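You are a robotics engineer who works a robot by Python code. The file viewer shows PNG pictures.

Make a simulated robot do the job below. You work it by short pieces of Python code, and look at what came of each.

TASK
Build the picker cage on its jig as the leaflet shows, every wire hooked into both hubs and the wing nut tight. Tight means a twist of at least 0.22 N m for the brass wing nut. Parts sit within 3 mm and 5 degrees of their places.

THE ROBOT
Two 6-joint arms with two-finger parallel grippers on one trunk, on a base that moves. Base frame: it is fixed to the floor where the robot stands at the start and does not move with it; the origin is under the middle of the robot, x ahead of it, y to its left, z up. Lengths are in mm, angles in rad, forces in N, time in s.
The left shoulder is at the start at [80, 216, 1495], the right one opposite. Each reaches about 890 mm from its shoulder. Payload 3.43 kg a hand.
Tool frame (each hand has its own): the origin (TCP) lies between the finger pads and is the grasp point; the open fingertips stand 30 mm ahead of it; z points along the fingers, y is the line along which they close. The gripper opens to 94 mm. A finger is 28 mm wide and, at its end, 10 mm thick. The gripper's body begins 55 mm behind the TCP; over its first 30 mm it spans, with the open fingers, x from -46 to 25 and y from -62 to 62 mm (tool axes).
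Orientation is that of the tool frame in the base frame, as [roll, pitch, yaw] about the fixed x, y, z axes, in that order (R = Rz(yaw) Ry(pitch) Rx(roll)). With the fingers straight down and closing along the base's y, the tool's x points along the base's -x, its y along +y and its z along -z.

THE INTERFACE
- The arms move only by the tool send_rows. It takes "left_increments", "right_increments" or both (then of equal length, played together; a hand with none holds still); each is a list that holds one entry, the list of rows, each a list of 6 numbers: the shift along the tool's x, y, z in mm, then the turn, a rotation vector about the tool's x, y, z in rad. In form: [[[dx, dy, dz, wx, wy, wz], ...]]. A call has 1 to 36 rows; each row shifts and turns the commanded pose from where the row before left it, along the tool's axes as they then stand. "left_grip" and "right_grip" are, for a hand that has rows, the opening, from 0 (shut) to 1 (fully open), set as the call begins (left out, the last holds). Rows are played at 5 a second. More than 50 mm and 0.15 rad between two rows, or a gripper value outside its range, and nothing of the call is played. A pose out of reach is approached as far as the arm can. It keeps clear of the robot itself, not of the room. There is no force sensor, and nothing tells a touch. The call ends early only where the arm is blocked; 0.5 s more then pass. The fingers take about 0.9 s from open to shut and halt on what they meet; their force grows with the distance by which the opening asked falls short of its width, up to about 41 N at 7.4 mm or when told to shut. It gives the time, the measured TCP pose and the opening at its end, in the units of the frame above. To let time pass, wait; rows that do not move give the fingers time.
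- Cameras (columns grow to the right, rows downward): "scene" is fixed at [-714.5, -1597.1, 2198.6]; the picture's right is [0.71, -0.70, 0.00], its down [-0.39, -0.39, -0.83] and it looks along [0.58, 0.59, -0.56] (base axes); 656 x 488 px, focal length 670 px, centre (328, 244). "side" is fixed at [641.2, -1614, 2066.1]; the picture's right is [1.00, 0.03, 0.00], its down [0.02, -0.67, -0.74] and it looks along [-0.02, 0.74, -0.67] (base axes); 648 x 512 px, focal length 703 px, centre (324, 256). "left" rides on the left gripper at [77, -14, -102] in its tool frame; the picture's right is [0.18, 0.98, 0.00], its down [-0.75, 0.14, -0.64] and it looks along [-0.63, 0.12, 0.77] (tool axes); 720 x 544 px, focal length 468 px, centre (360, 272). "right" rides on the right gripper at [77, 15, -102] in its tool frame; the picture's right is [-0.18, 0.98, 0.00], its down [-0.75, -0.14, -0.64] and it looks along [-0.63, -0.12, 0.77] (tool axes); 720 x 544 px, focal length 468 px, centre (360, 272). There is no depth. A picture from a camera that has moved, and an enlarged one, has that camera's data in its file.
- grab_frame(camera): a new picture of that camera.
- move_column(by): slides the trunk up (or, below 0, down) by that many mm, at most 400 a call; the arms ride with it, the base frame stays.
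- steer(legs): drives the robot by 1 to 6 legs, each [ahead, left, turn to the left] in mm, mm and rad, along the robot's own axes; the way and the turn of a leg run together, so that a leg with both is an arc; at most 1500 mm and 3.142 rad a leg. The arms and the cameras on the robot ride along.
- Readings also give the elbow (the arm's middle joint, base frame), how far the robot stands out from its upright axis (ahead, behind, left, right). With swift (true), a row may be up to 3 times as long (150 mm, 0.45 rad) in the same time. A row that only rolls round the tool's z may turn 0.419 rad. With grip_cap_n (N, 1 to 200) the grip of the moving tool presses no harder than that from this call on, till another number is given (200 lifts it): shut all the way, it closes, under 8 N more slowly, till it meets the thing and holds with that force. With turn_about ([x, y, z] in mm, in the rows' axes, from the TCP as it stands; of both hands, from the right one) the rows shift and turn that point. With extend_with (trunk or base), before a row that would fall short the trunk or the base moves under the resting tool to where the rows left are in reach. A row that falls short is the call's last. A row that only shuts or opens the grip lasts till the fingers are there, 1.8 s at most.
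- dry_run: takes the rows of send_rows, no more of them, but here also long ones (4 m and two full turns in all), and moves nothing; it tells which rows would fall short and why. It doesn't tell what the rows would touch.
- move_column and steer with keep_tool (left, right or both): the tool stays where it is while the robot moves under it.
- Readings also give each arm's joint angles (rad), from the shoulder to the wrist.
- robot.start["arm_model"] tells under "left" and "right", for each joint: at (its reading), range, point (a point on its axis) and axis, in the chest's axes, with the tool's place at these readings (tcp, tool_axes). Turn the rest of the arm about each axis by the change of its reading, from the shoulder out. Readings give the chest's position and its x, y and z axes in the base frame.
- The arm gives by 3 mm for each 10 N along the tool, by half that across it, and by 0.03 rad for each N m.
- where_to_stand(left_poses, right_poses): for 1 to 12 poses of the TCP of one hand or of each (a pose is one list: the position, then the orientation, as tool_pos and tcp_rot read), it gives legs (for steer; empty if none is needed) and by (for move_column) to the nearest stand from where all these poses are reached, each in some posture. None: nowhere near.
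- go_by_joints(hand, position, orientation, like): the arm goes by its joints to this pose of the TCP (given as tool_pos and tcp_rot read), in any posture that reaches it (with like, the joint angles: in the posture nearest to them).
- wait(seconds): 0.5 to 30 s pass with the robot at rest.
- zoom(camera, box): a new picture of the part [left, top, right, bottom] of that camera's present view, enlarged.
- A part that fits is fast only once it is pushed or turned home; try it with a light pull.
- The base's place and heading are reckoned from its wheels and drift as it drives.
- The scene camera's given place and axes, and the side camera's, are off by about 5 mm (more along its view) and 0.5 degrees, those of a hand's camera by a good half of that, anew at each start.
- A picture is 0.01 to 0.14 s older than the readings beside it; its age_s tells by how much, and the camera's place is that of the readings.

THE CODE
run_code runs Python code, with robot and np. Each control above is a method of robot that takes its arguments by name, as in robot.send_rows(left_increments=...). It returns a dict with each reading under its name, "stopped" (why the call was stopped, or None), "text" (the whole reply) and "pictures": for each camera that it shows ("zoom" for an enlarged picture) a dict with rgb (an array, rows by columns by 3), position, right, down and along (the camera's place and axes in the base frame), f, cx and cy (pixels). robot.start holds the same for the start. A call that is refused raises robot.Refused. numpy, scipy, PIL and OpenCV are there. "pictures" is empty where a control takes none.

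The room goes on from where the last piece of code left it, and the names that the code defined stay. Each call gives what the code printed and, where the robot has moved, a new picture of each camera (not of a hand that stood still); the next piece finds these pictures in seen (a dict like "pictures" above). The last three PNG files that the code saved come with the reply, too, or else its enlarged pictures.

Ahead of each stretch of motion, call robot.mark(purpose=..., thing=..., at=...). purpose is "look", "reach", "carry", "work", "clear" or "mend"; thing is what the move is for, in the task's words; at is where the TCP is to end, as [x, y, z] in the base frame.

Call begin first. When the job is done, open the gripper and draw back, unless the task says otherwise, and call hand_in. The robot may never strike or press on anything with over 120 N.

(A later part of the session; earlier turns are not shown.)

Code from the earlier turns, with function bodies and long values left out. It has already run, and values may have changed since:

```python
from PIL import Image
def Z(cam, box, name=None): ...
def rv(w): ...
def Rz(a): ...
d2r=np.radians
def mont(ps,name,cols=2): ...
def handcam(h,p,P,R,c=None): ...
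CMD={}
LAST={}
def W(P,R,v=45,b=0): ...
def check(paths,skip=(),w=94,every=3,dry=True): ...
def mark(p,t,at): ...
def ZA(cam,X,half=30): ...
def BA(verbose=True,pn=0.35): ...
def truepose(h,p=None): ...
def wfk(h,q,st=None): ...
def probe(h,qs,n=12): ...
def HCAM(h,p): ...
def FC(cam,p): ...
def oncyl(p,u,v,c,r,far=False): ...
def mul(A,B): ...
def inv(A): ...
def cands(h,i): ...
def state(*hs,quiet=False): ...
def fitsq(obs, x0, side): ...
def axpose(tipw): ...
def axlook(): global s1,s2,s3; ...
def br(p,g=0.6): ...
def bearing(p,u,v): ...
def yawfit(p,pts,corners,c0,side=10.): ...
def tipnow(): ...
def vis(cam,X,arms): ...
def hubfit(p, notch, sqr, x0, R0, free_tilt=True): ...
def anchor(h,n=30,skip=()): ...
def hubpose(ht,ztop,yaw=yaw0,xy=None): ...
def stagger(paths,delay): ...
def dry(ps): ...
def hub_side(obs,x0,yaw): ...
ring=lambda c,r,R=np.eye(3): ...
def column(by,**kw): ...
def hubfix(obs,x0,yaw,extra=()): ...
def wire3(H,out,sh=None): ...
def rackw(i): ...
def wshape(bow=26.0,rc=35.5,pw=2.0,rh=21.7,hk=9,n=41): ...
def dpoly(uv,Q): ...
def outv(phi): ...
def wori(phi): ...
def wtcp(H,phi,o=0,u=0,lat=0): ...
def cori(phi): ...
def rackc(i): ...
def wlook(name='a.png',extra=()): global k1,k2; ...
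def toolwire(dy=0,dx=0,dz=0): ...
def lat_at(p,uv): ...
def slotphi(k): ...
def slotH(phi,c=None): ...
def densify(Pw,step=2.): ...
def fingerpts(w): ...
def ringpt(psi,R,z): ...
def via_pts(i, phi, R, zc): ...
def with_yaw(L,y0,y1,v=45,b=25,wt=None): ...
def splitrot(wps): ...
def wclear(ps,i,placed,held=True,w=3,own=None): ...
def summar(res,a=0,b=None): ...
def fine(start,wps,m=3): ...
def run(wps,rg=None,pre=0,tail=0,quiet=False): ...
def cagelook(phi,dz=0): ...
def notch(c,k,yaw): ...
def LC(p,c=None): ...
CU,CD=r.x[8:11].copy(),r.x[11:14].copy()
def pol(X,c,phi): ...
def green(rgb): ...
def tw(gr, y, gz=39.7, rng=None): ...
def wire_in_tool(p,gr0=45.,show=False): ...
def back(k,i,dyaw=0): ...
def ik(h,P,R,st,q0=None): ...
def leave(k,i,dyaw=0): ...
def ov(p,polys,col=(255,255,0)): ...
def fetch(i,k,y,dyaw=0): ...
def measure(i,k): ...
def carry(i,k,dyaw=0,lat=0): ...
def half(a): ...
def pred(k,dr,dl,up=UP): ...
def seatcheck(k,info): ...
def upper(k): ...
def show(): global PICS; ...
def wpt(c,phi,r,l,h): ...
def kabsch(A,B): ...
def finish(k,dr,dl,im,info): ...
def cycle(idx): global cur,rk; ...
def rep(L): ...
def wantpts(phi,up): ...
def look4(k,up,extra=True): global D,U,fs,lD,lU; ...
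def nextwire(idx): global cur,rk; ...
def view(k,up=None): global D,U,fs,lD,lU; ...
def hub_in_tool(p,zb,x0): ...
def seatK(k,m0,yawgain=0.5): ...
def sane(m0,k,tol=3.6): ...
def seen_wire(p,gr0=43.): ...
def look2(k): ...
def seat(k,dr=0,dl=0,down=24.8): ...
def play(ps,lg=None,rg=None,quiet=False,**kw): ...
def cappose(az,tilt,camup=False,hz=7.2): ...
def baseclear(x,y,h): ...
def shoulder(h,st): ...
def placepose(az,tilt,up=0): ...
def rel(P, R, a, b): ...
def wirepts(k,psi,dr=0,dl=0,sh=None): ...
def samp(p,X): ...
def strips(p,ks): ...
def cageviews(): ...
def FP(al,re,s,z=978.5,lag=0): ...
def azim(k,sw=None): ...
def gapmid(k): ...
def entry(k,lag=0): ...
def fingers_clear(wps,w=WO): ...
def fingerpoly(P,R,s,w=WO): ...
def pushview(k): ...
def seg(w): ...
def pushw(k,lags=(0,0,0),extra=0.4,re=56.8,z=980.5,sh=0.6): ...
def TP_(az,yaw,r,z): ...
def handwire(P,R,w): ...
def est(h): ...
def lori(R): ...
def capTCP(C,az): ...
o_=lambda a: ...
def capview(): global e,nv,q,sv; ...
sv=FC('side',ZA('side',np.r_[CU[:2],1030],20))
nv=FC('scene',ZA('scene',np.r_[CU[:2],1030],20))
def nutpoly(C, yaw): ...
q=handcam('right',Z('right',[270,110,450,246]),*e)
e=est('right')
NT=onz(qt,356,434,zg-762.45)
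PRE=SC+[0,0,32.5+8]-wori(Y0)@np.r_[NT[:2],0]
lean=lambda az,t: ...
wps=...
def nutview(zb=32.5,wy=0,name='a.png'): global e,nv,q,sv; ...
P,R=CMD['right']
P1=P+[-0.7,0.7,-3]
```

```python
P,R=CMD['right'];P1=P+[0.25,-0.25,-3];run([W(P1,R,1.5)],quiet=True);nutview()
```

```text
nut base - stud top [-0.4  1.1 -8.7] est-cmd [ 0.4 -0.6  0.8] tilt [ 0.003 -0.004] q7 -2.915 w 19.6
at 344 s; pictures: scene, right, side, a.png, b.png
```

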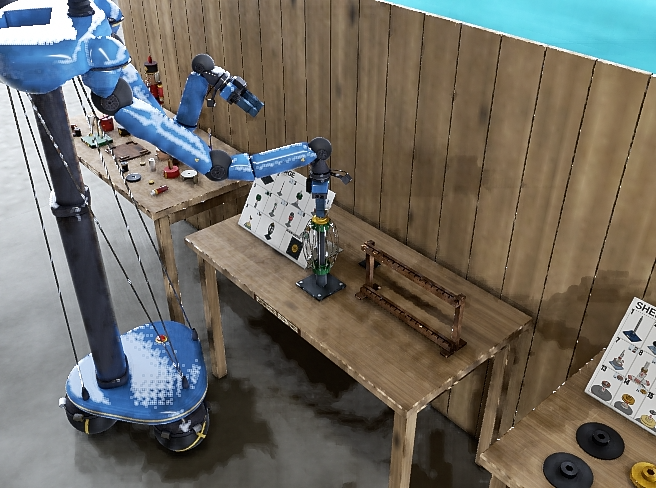

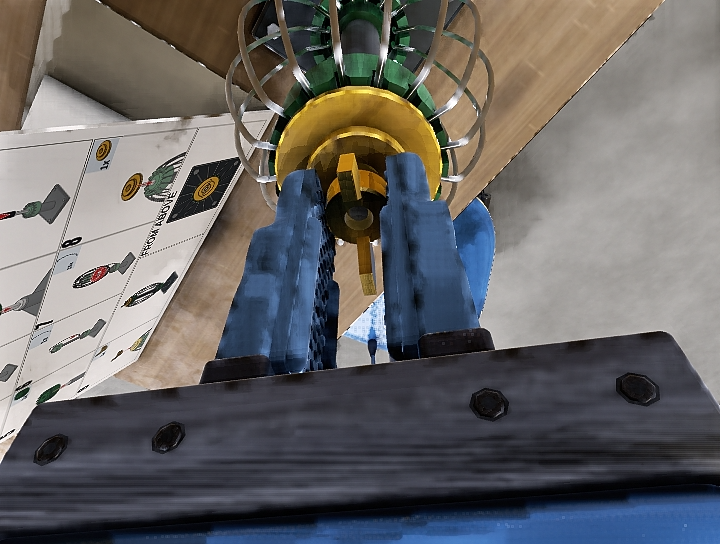

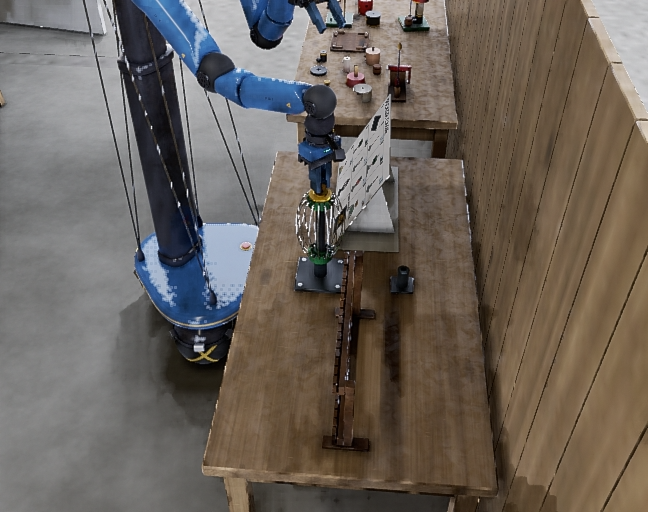

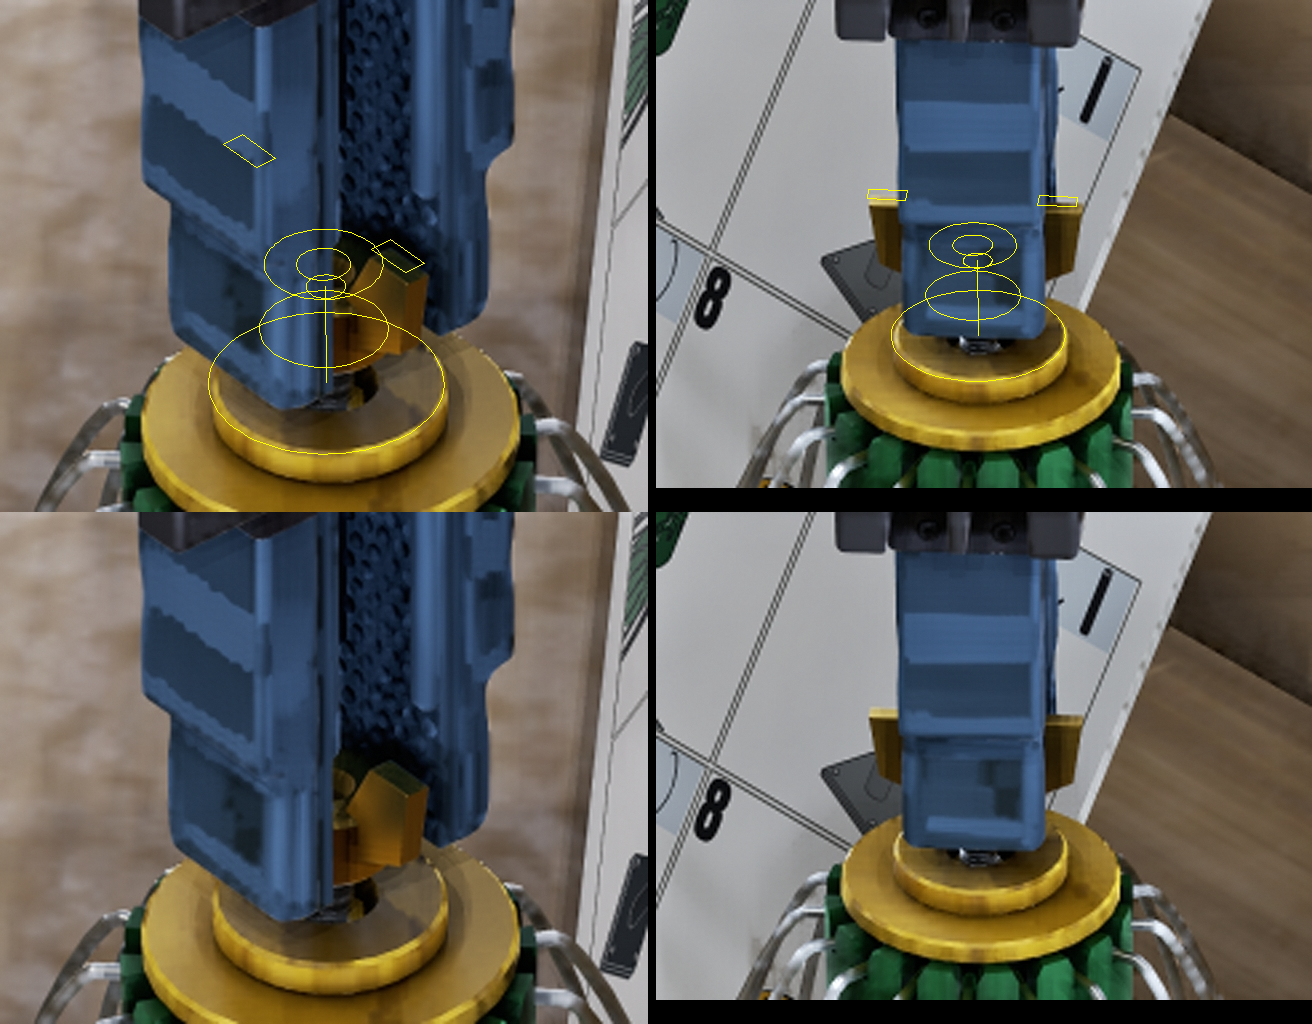

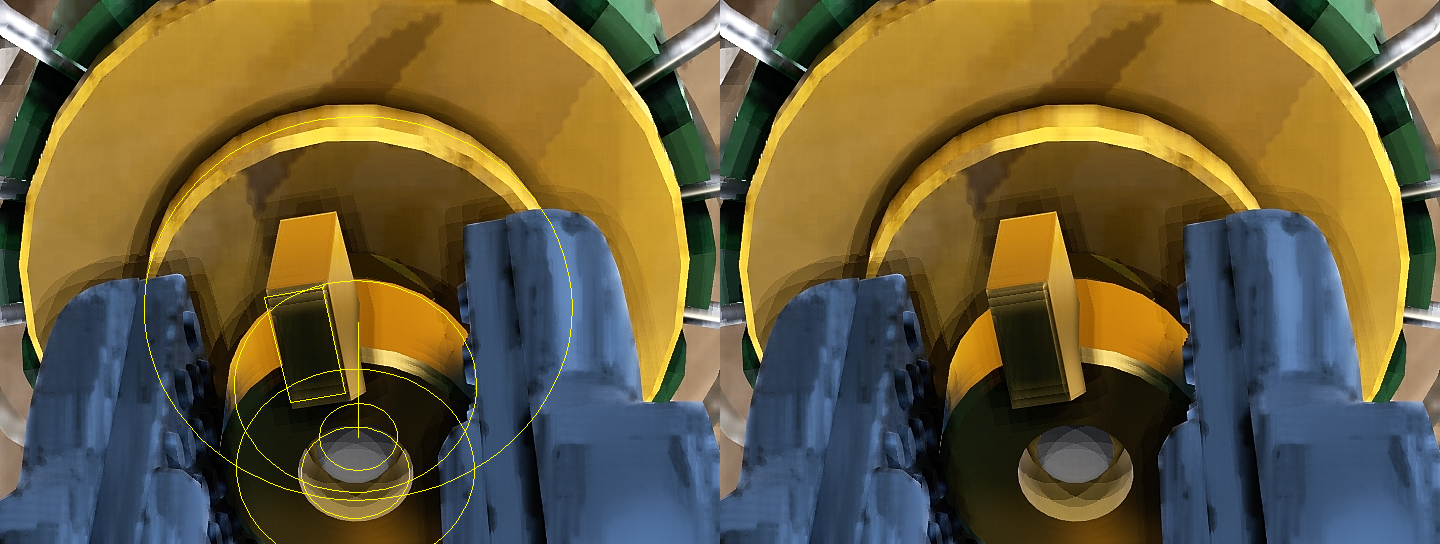

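```python
P,R=CMD['right'];P1=P+[0.2,-0.2,-6];run([W(P1,R,2)],quiet=True);nutview()
```

```text
nut base - stud top [ -0.1   0.9 -13. ] est-cmd [ 0.4 -0.5  2.5] tilt [ 0.003 -0.004] q7 -2.915 w 19.6
at 345 s; pictures: scene, right, side, a.png, b.png
```

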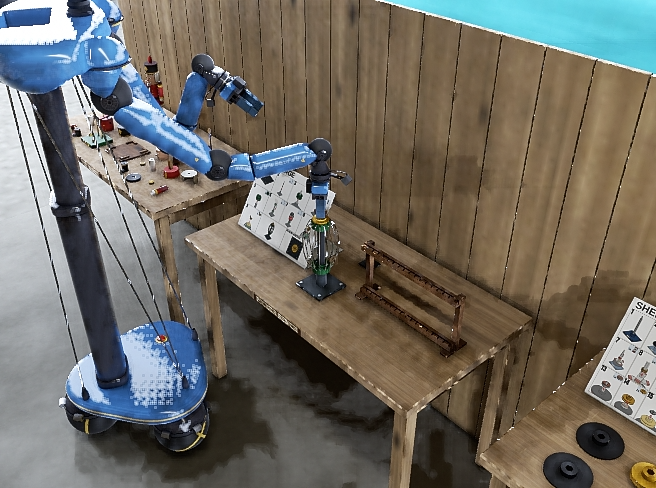

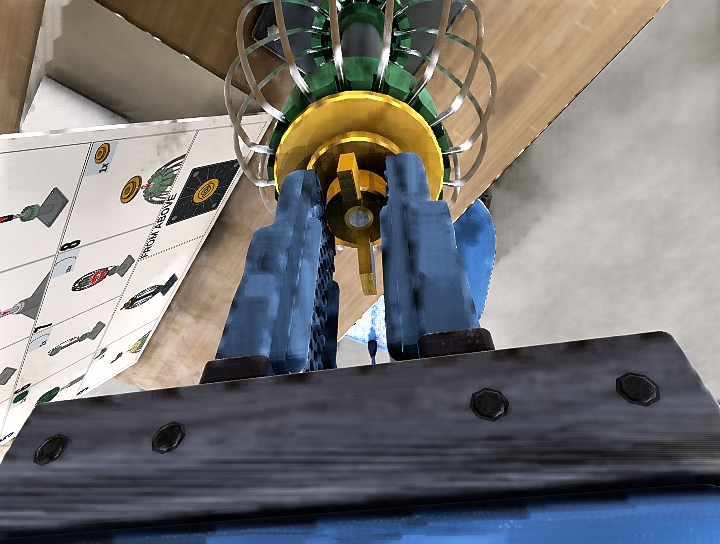

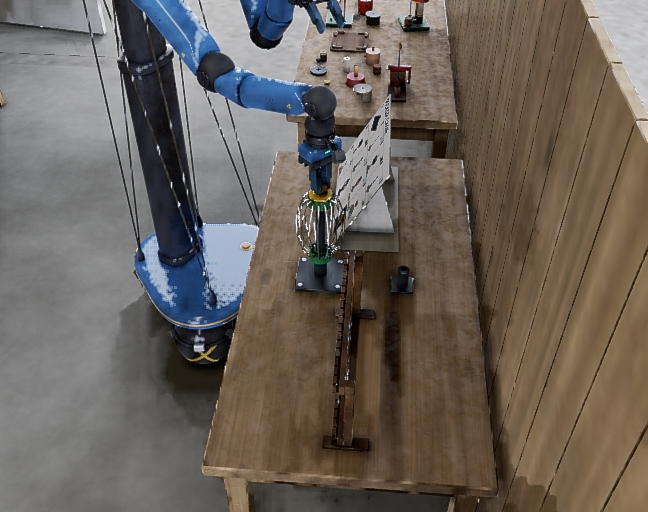

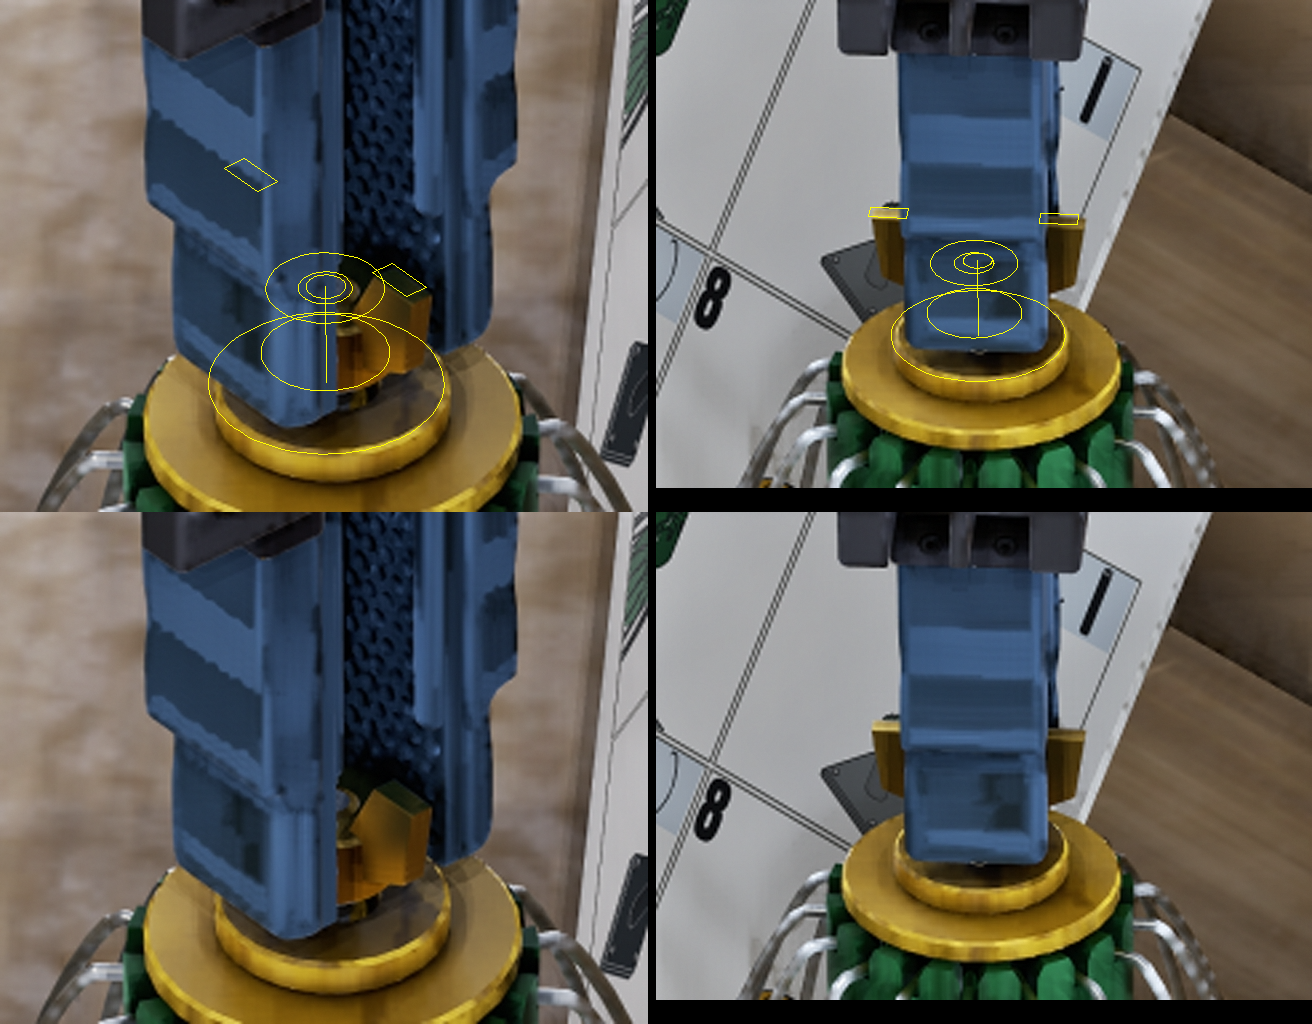

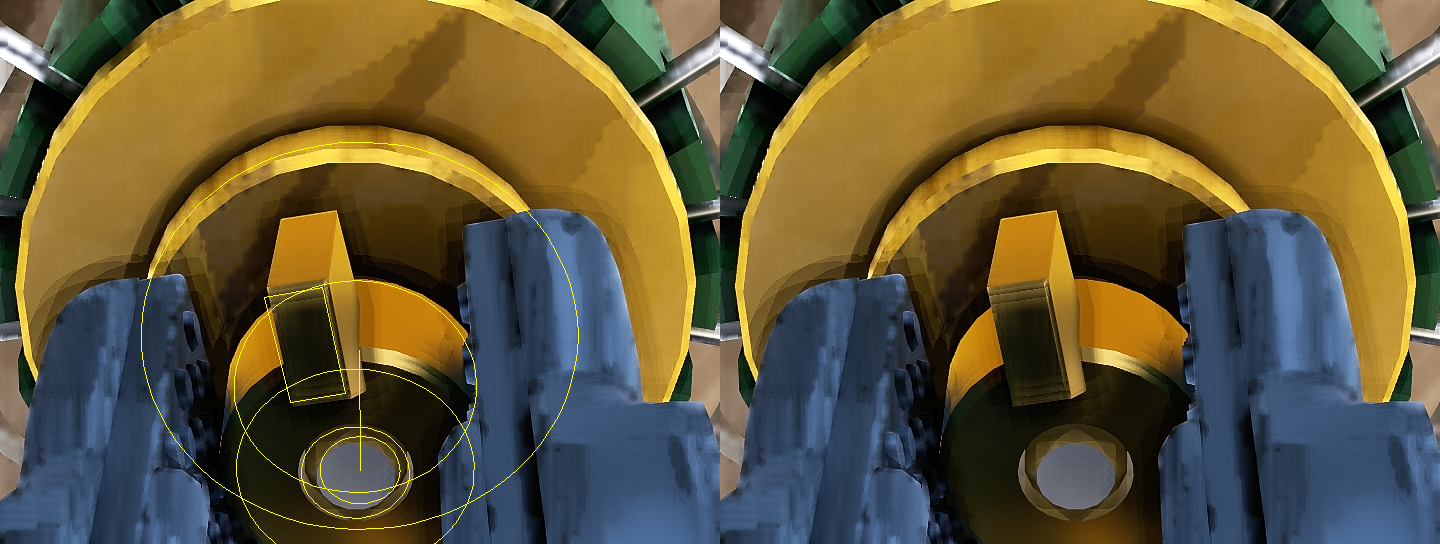

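```python
def rollrows(total,step=0.415):
    a=abs(total);n=int(np.ceil(a/step+1));w=np.r_[0.5,np.ones(n-2),0.5];w*=a/w.sum();P,R=CMD['right']
    return [(P,R@Rz(np.sign(total)*t)) for t in np.cumsum(w)]
def roll(total,step=0.415,pre=0,**kw):
    ps=[CMD['right']]*pre+rollrows(total,step);return play({'right':ps},quiet=True,**kw)
print(dry({'right':rollrows(5.82)}))
mark('work','wing nut',CMD['right'][0]);roll(5.82,grip_cap_n=22);nutview()
```

```text
every row is in reach
nut base - stud top [  0.2   0.2 -14.3] est-cmd [ 1.  -1.2  1.2] tilt [-0.002 -0.001] q7 2.906 w 20.0
at 349 s; pictures: scene, right, side, a.png, b.png
```

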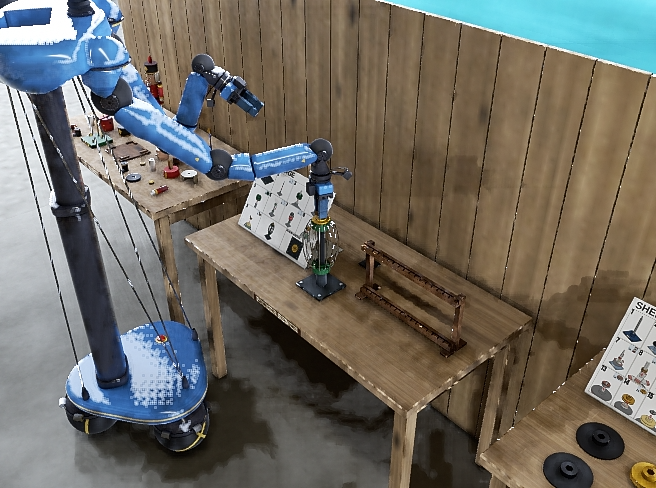

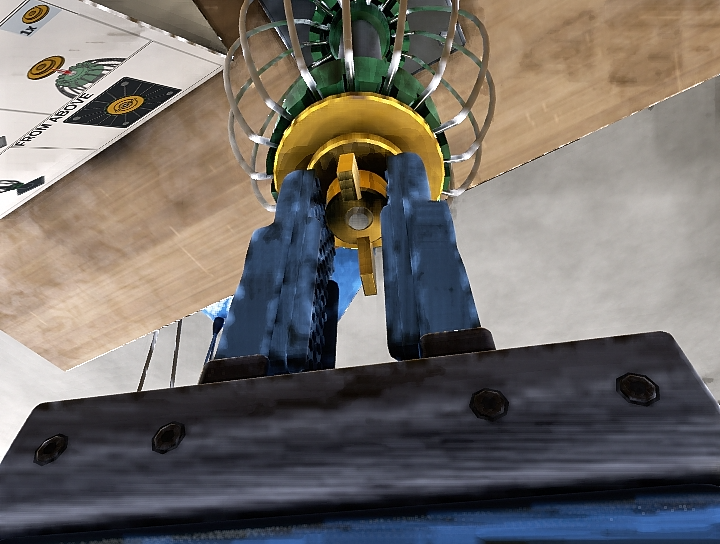

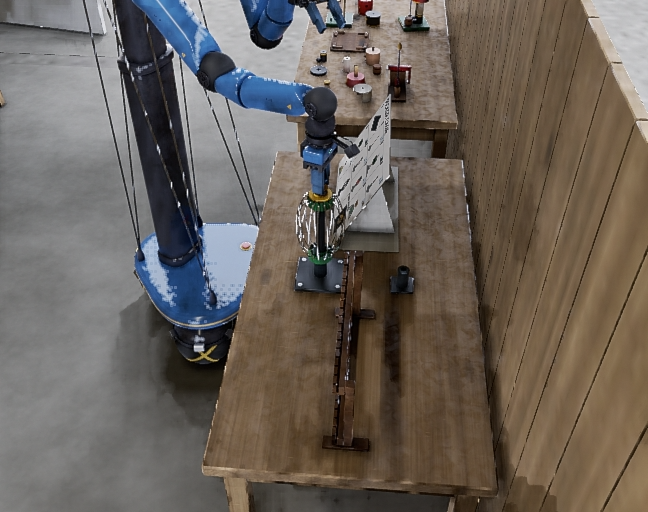

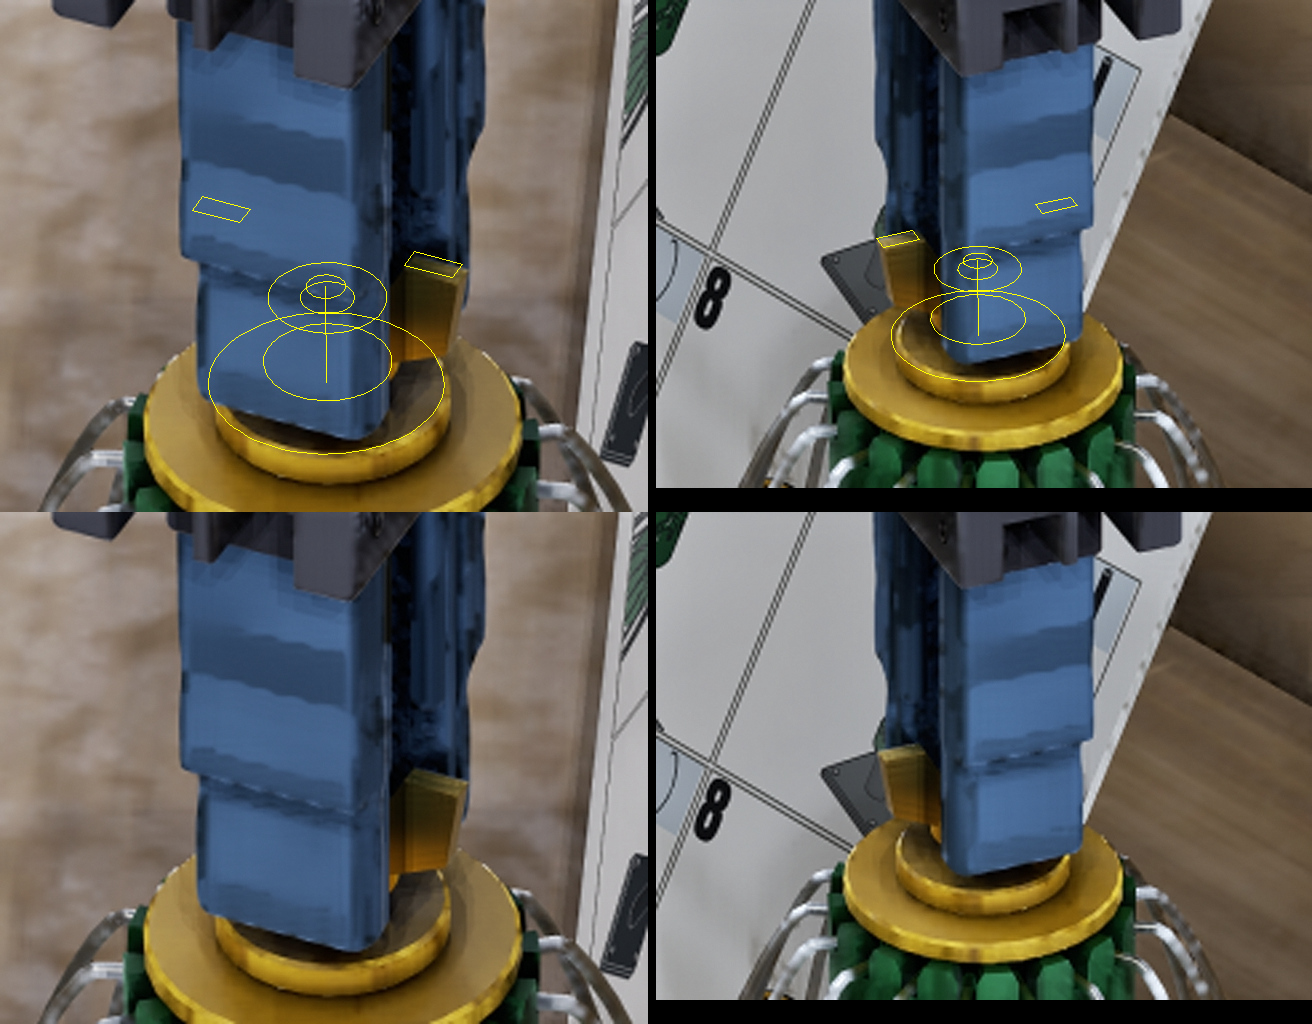

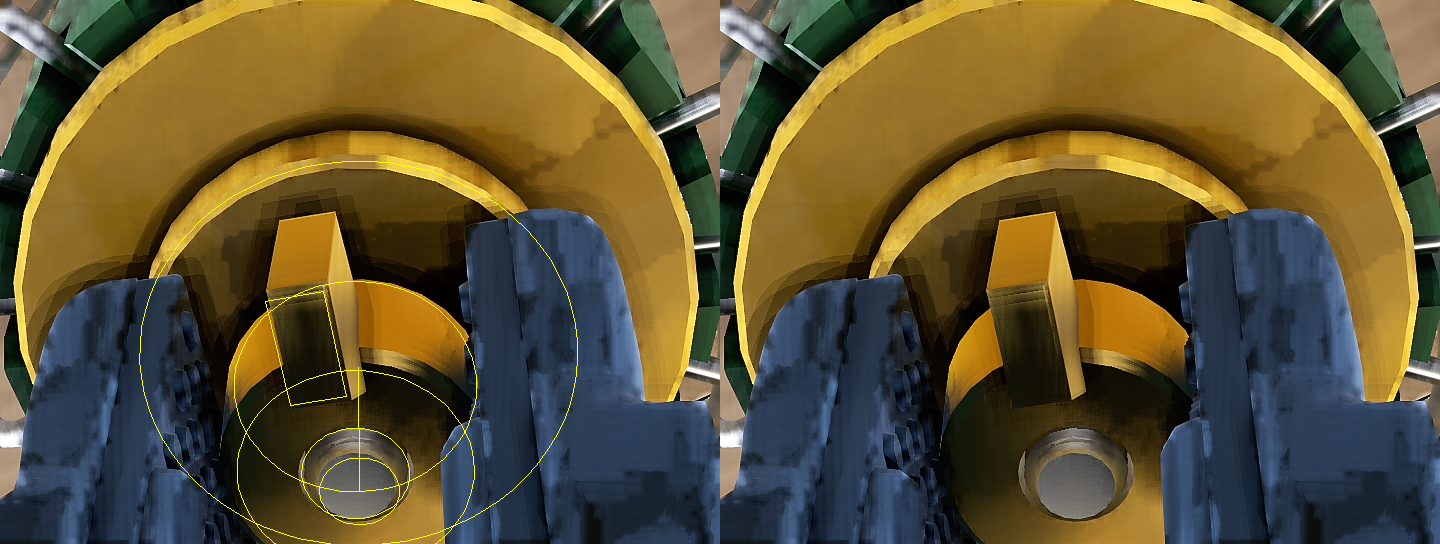

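```python
def yaw_now(): R=CMD['right'][1];return np.arctan2(R[1,0],R[0,0])
WING=yaw_now();zb0=14.5
mark('work','wing nut',CMD['right'][0]);roll(-5.85,pre=3,rg=54)
def gapview(depth,wing,name='a.png'):
    global sv,nv,q,e
    state('right',quiet=True);e=est('right');Cb=CU+[0.4,-0.2,28.6-depth]
    sv=FC('side',ZA('side',np.r_[CU[:2],1045],12));nv=FC('scene',ZA('scene',np.r_[CU[:2],1045],12));q=handcam('right',Z('right',[270,100,450,236]),*e)
    pl=nutpoly(Cb,wing)+[ring(CU+[0.4,-0.2,28.6],3),ring(CU+[0.4,-0.2,10.5],17.3)]
    print('tcp',np.round(e[0]-CU,1),'est-cmd',np.round(e[0]-CMD['right'][0],1),'q7',LAST['right_joint angles'][6],'w',LAST['right_grip_width'])
    mont([ov(sv,pl),ov(nv,pl),sv,nv],name,2);mont([ov(q,pl),q],'b.png',2)
gapview(14.5,WING)
```

```text
tcp [ 0.9  1.1 46.2] est-cmd [ 1.4 -0.2  0.7] q7 -2.944 w 54.0
at 354 s; pictures: scene, right, side, a.png, b.png
```

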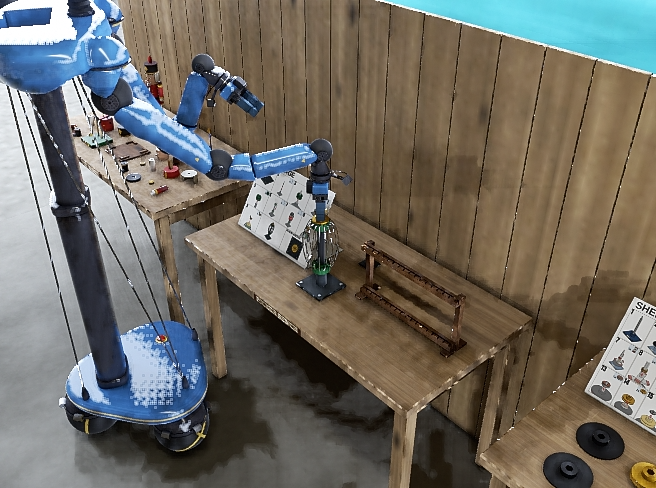

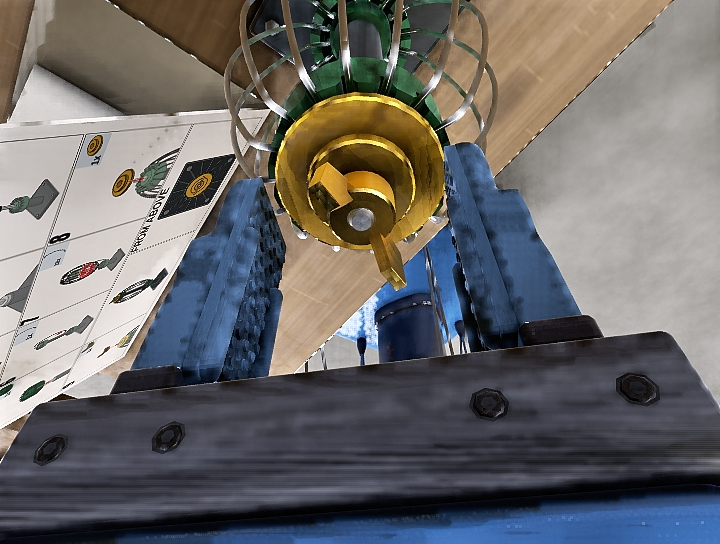

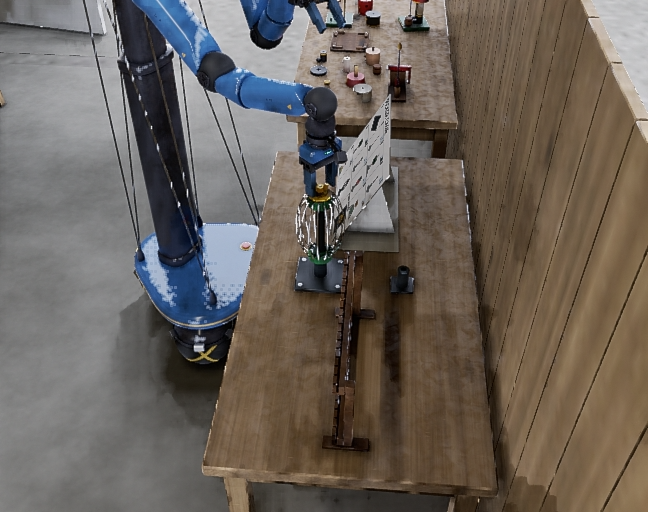

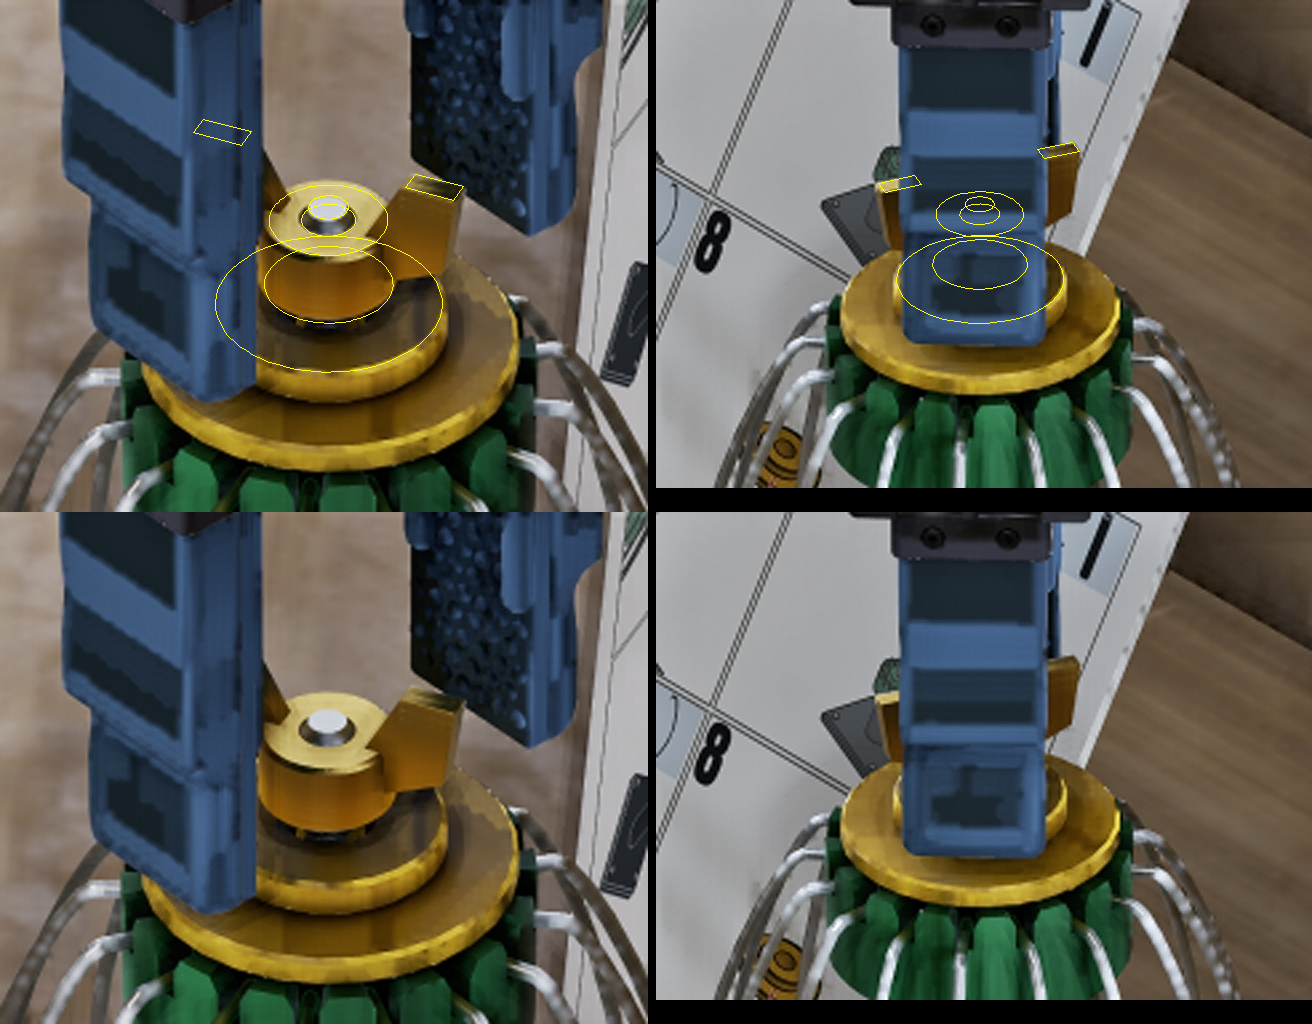

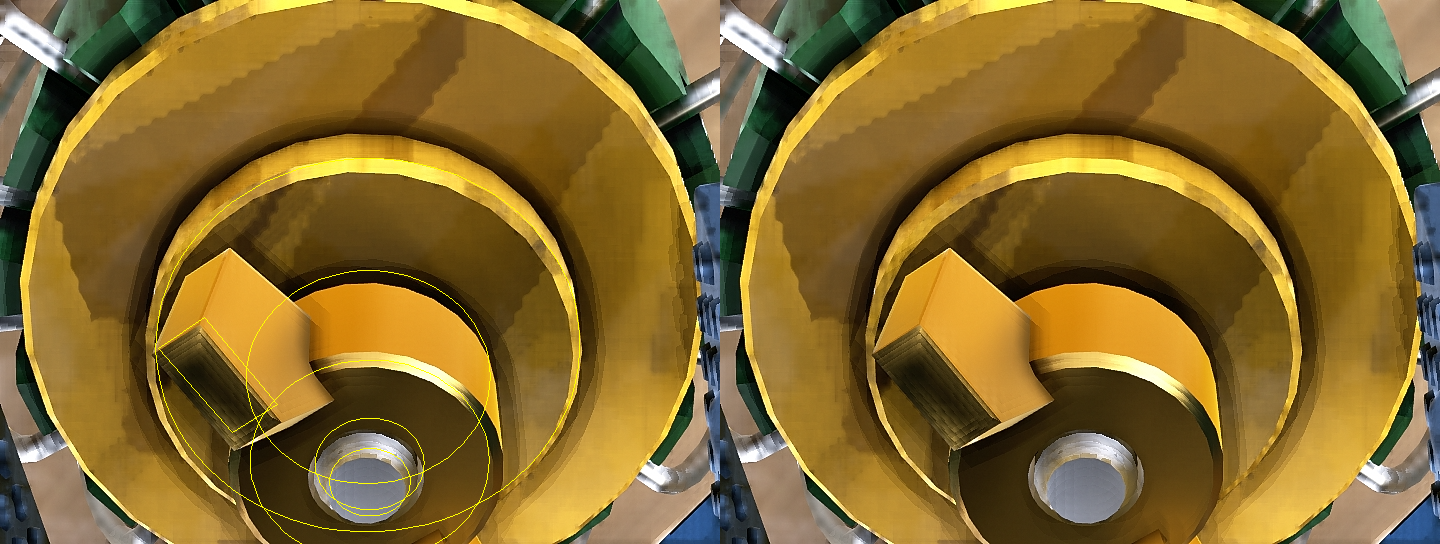

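```python
def stroke(total,down=1.1,step=0.415):
    P,R=CMD['right'];a=(P+[0,0,-down],R@Rz(0.13));old=CMD['right'];CMD['right']=a;ps=[old]*5+[a]+rollrows(total-0.13,step);CMD['right']=old
    play({'right':ps},rg=0,quiet=True)
def offs(): return (np.degrees(WING-yaw_now())+90)%180-90
print('offset',offs());o=offs();mark('work','wing nut',CMD['right'][0]);stroke(5.86);WING=yaw_now()+d2r(o);nutview(wy=d2r(o))
```

```text
offset 24.819769991950977
nut base - stud top [  1.    0.1 -15.1] est-cmd [ 1.7 -1.3  1.6] tilt [ 0.    -0.003] q7 2.916 w 19.0
at 360 s; pictures: scene, right, side, a.png, b.png
```

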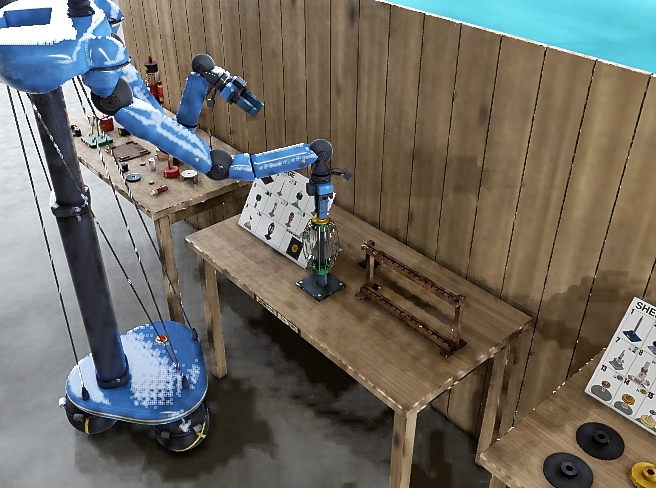

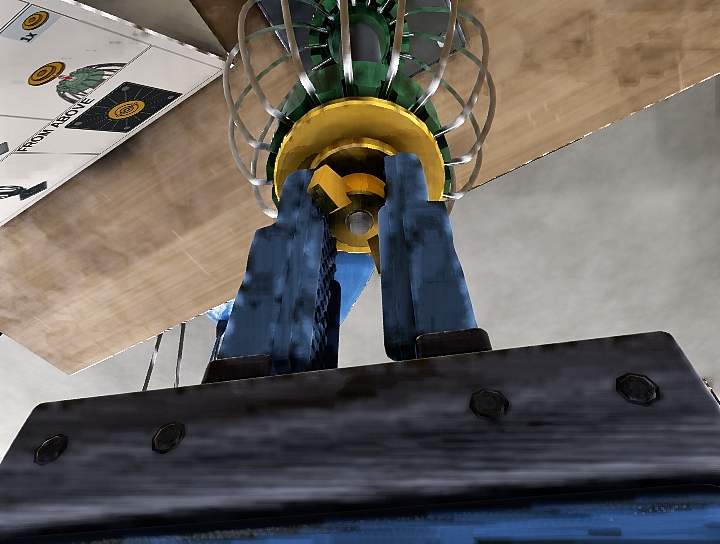

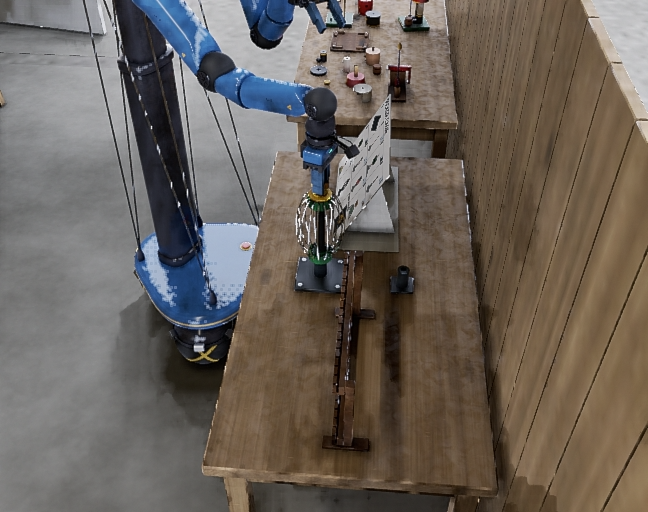

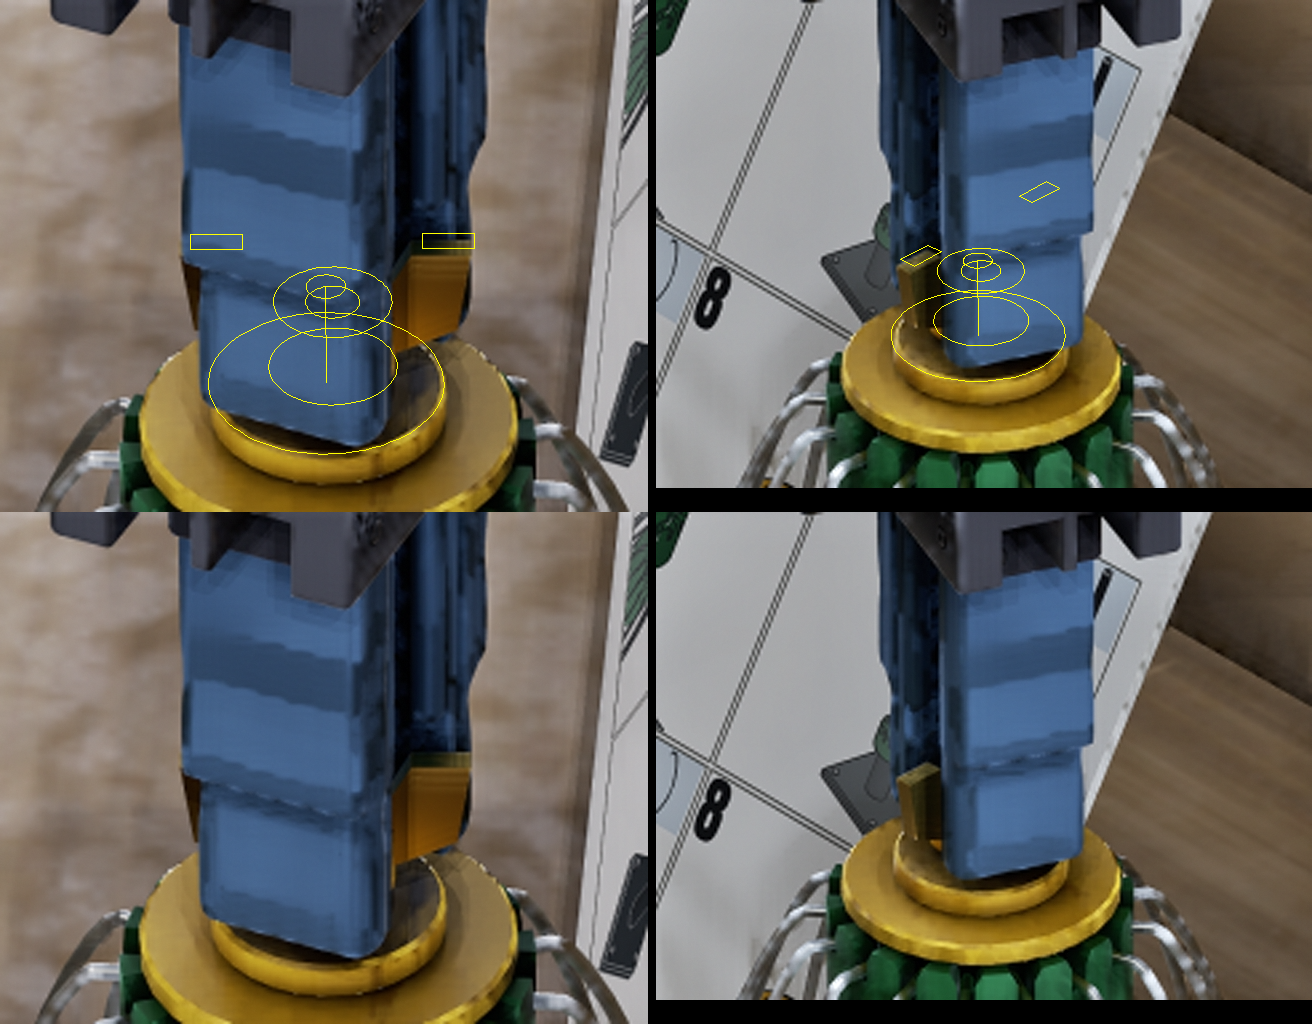

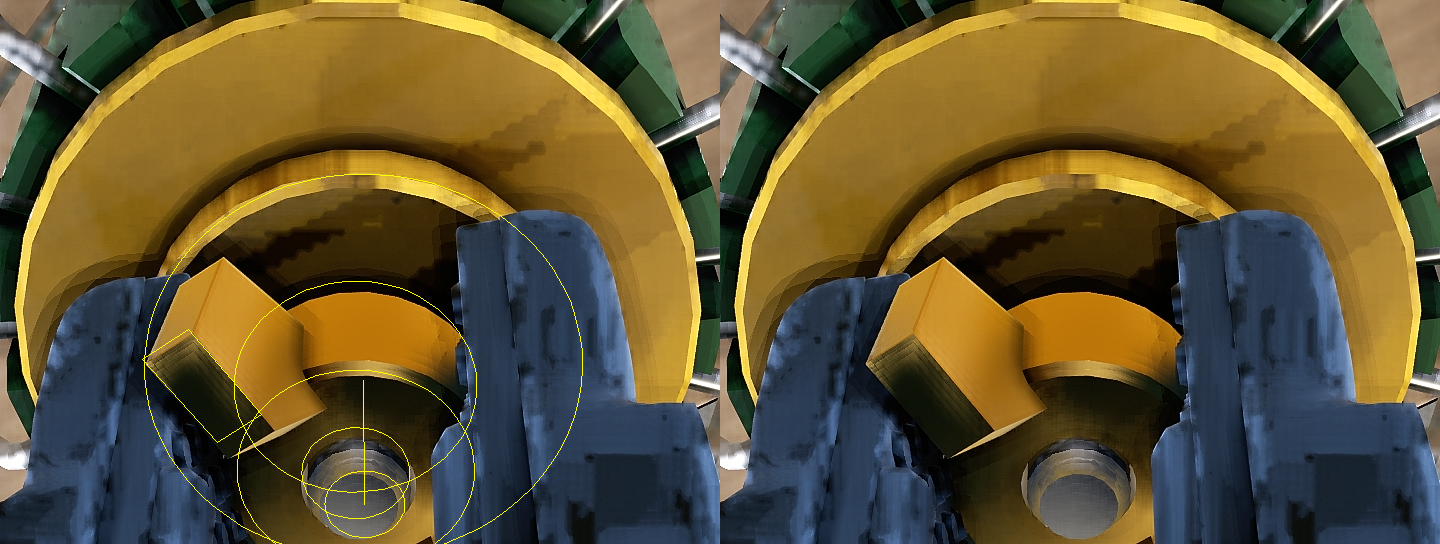

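```python
TURN=669.
roll(-d2r(226.8),pre=3,rg=54);gapview(15.4,WING);o=offs();print('offset',o);G2=(sv,nv,q,e)
stroke(d2r(227),down=0.9);WING=yaw_now()+d2r(o);TURN+=227;print('q7',LAST['right_joint angles'][6],'w',LAST['right_grip_width'])
Image.fromarray(Z('right',[270,110,450,246])['rgb']).save('c.png')
```

```text
tcp [ 0.2  0.6 45.7] est-cmd [ 0.7 -0.7  1.2] q7 -1.049 w 53.8
offset -21.98030418730292
q7 2.918 w 18.8
at 370 s; pictures: scene, side, a.png, b.png, c.png
```

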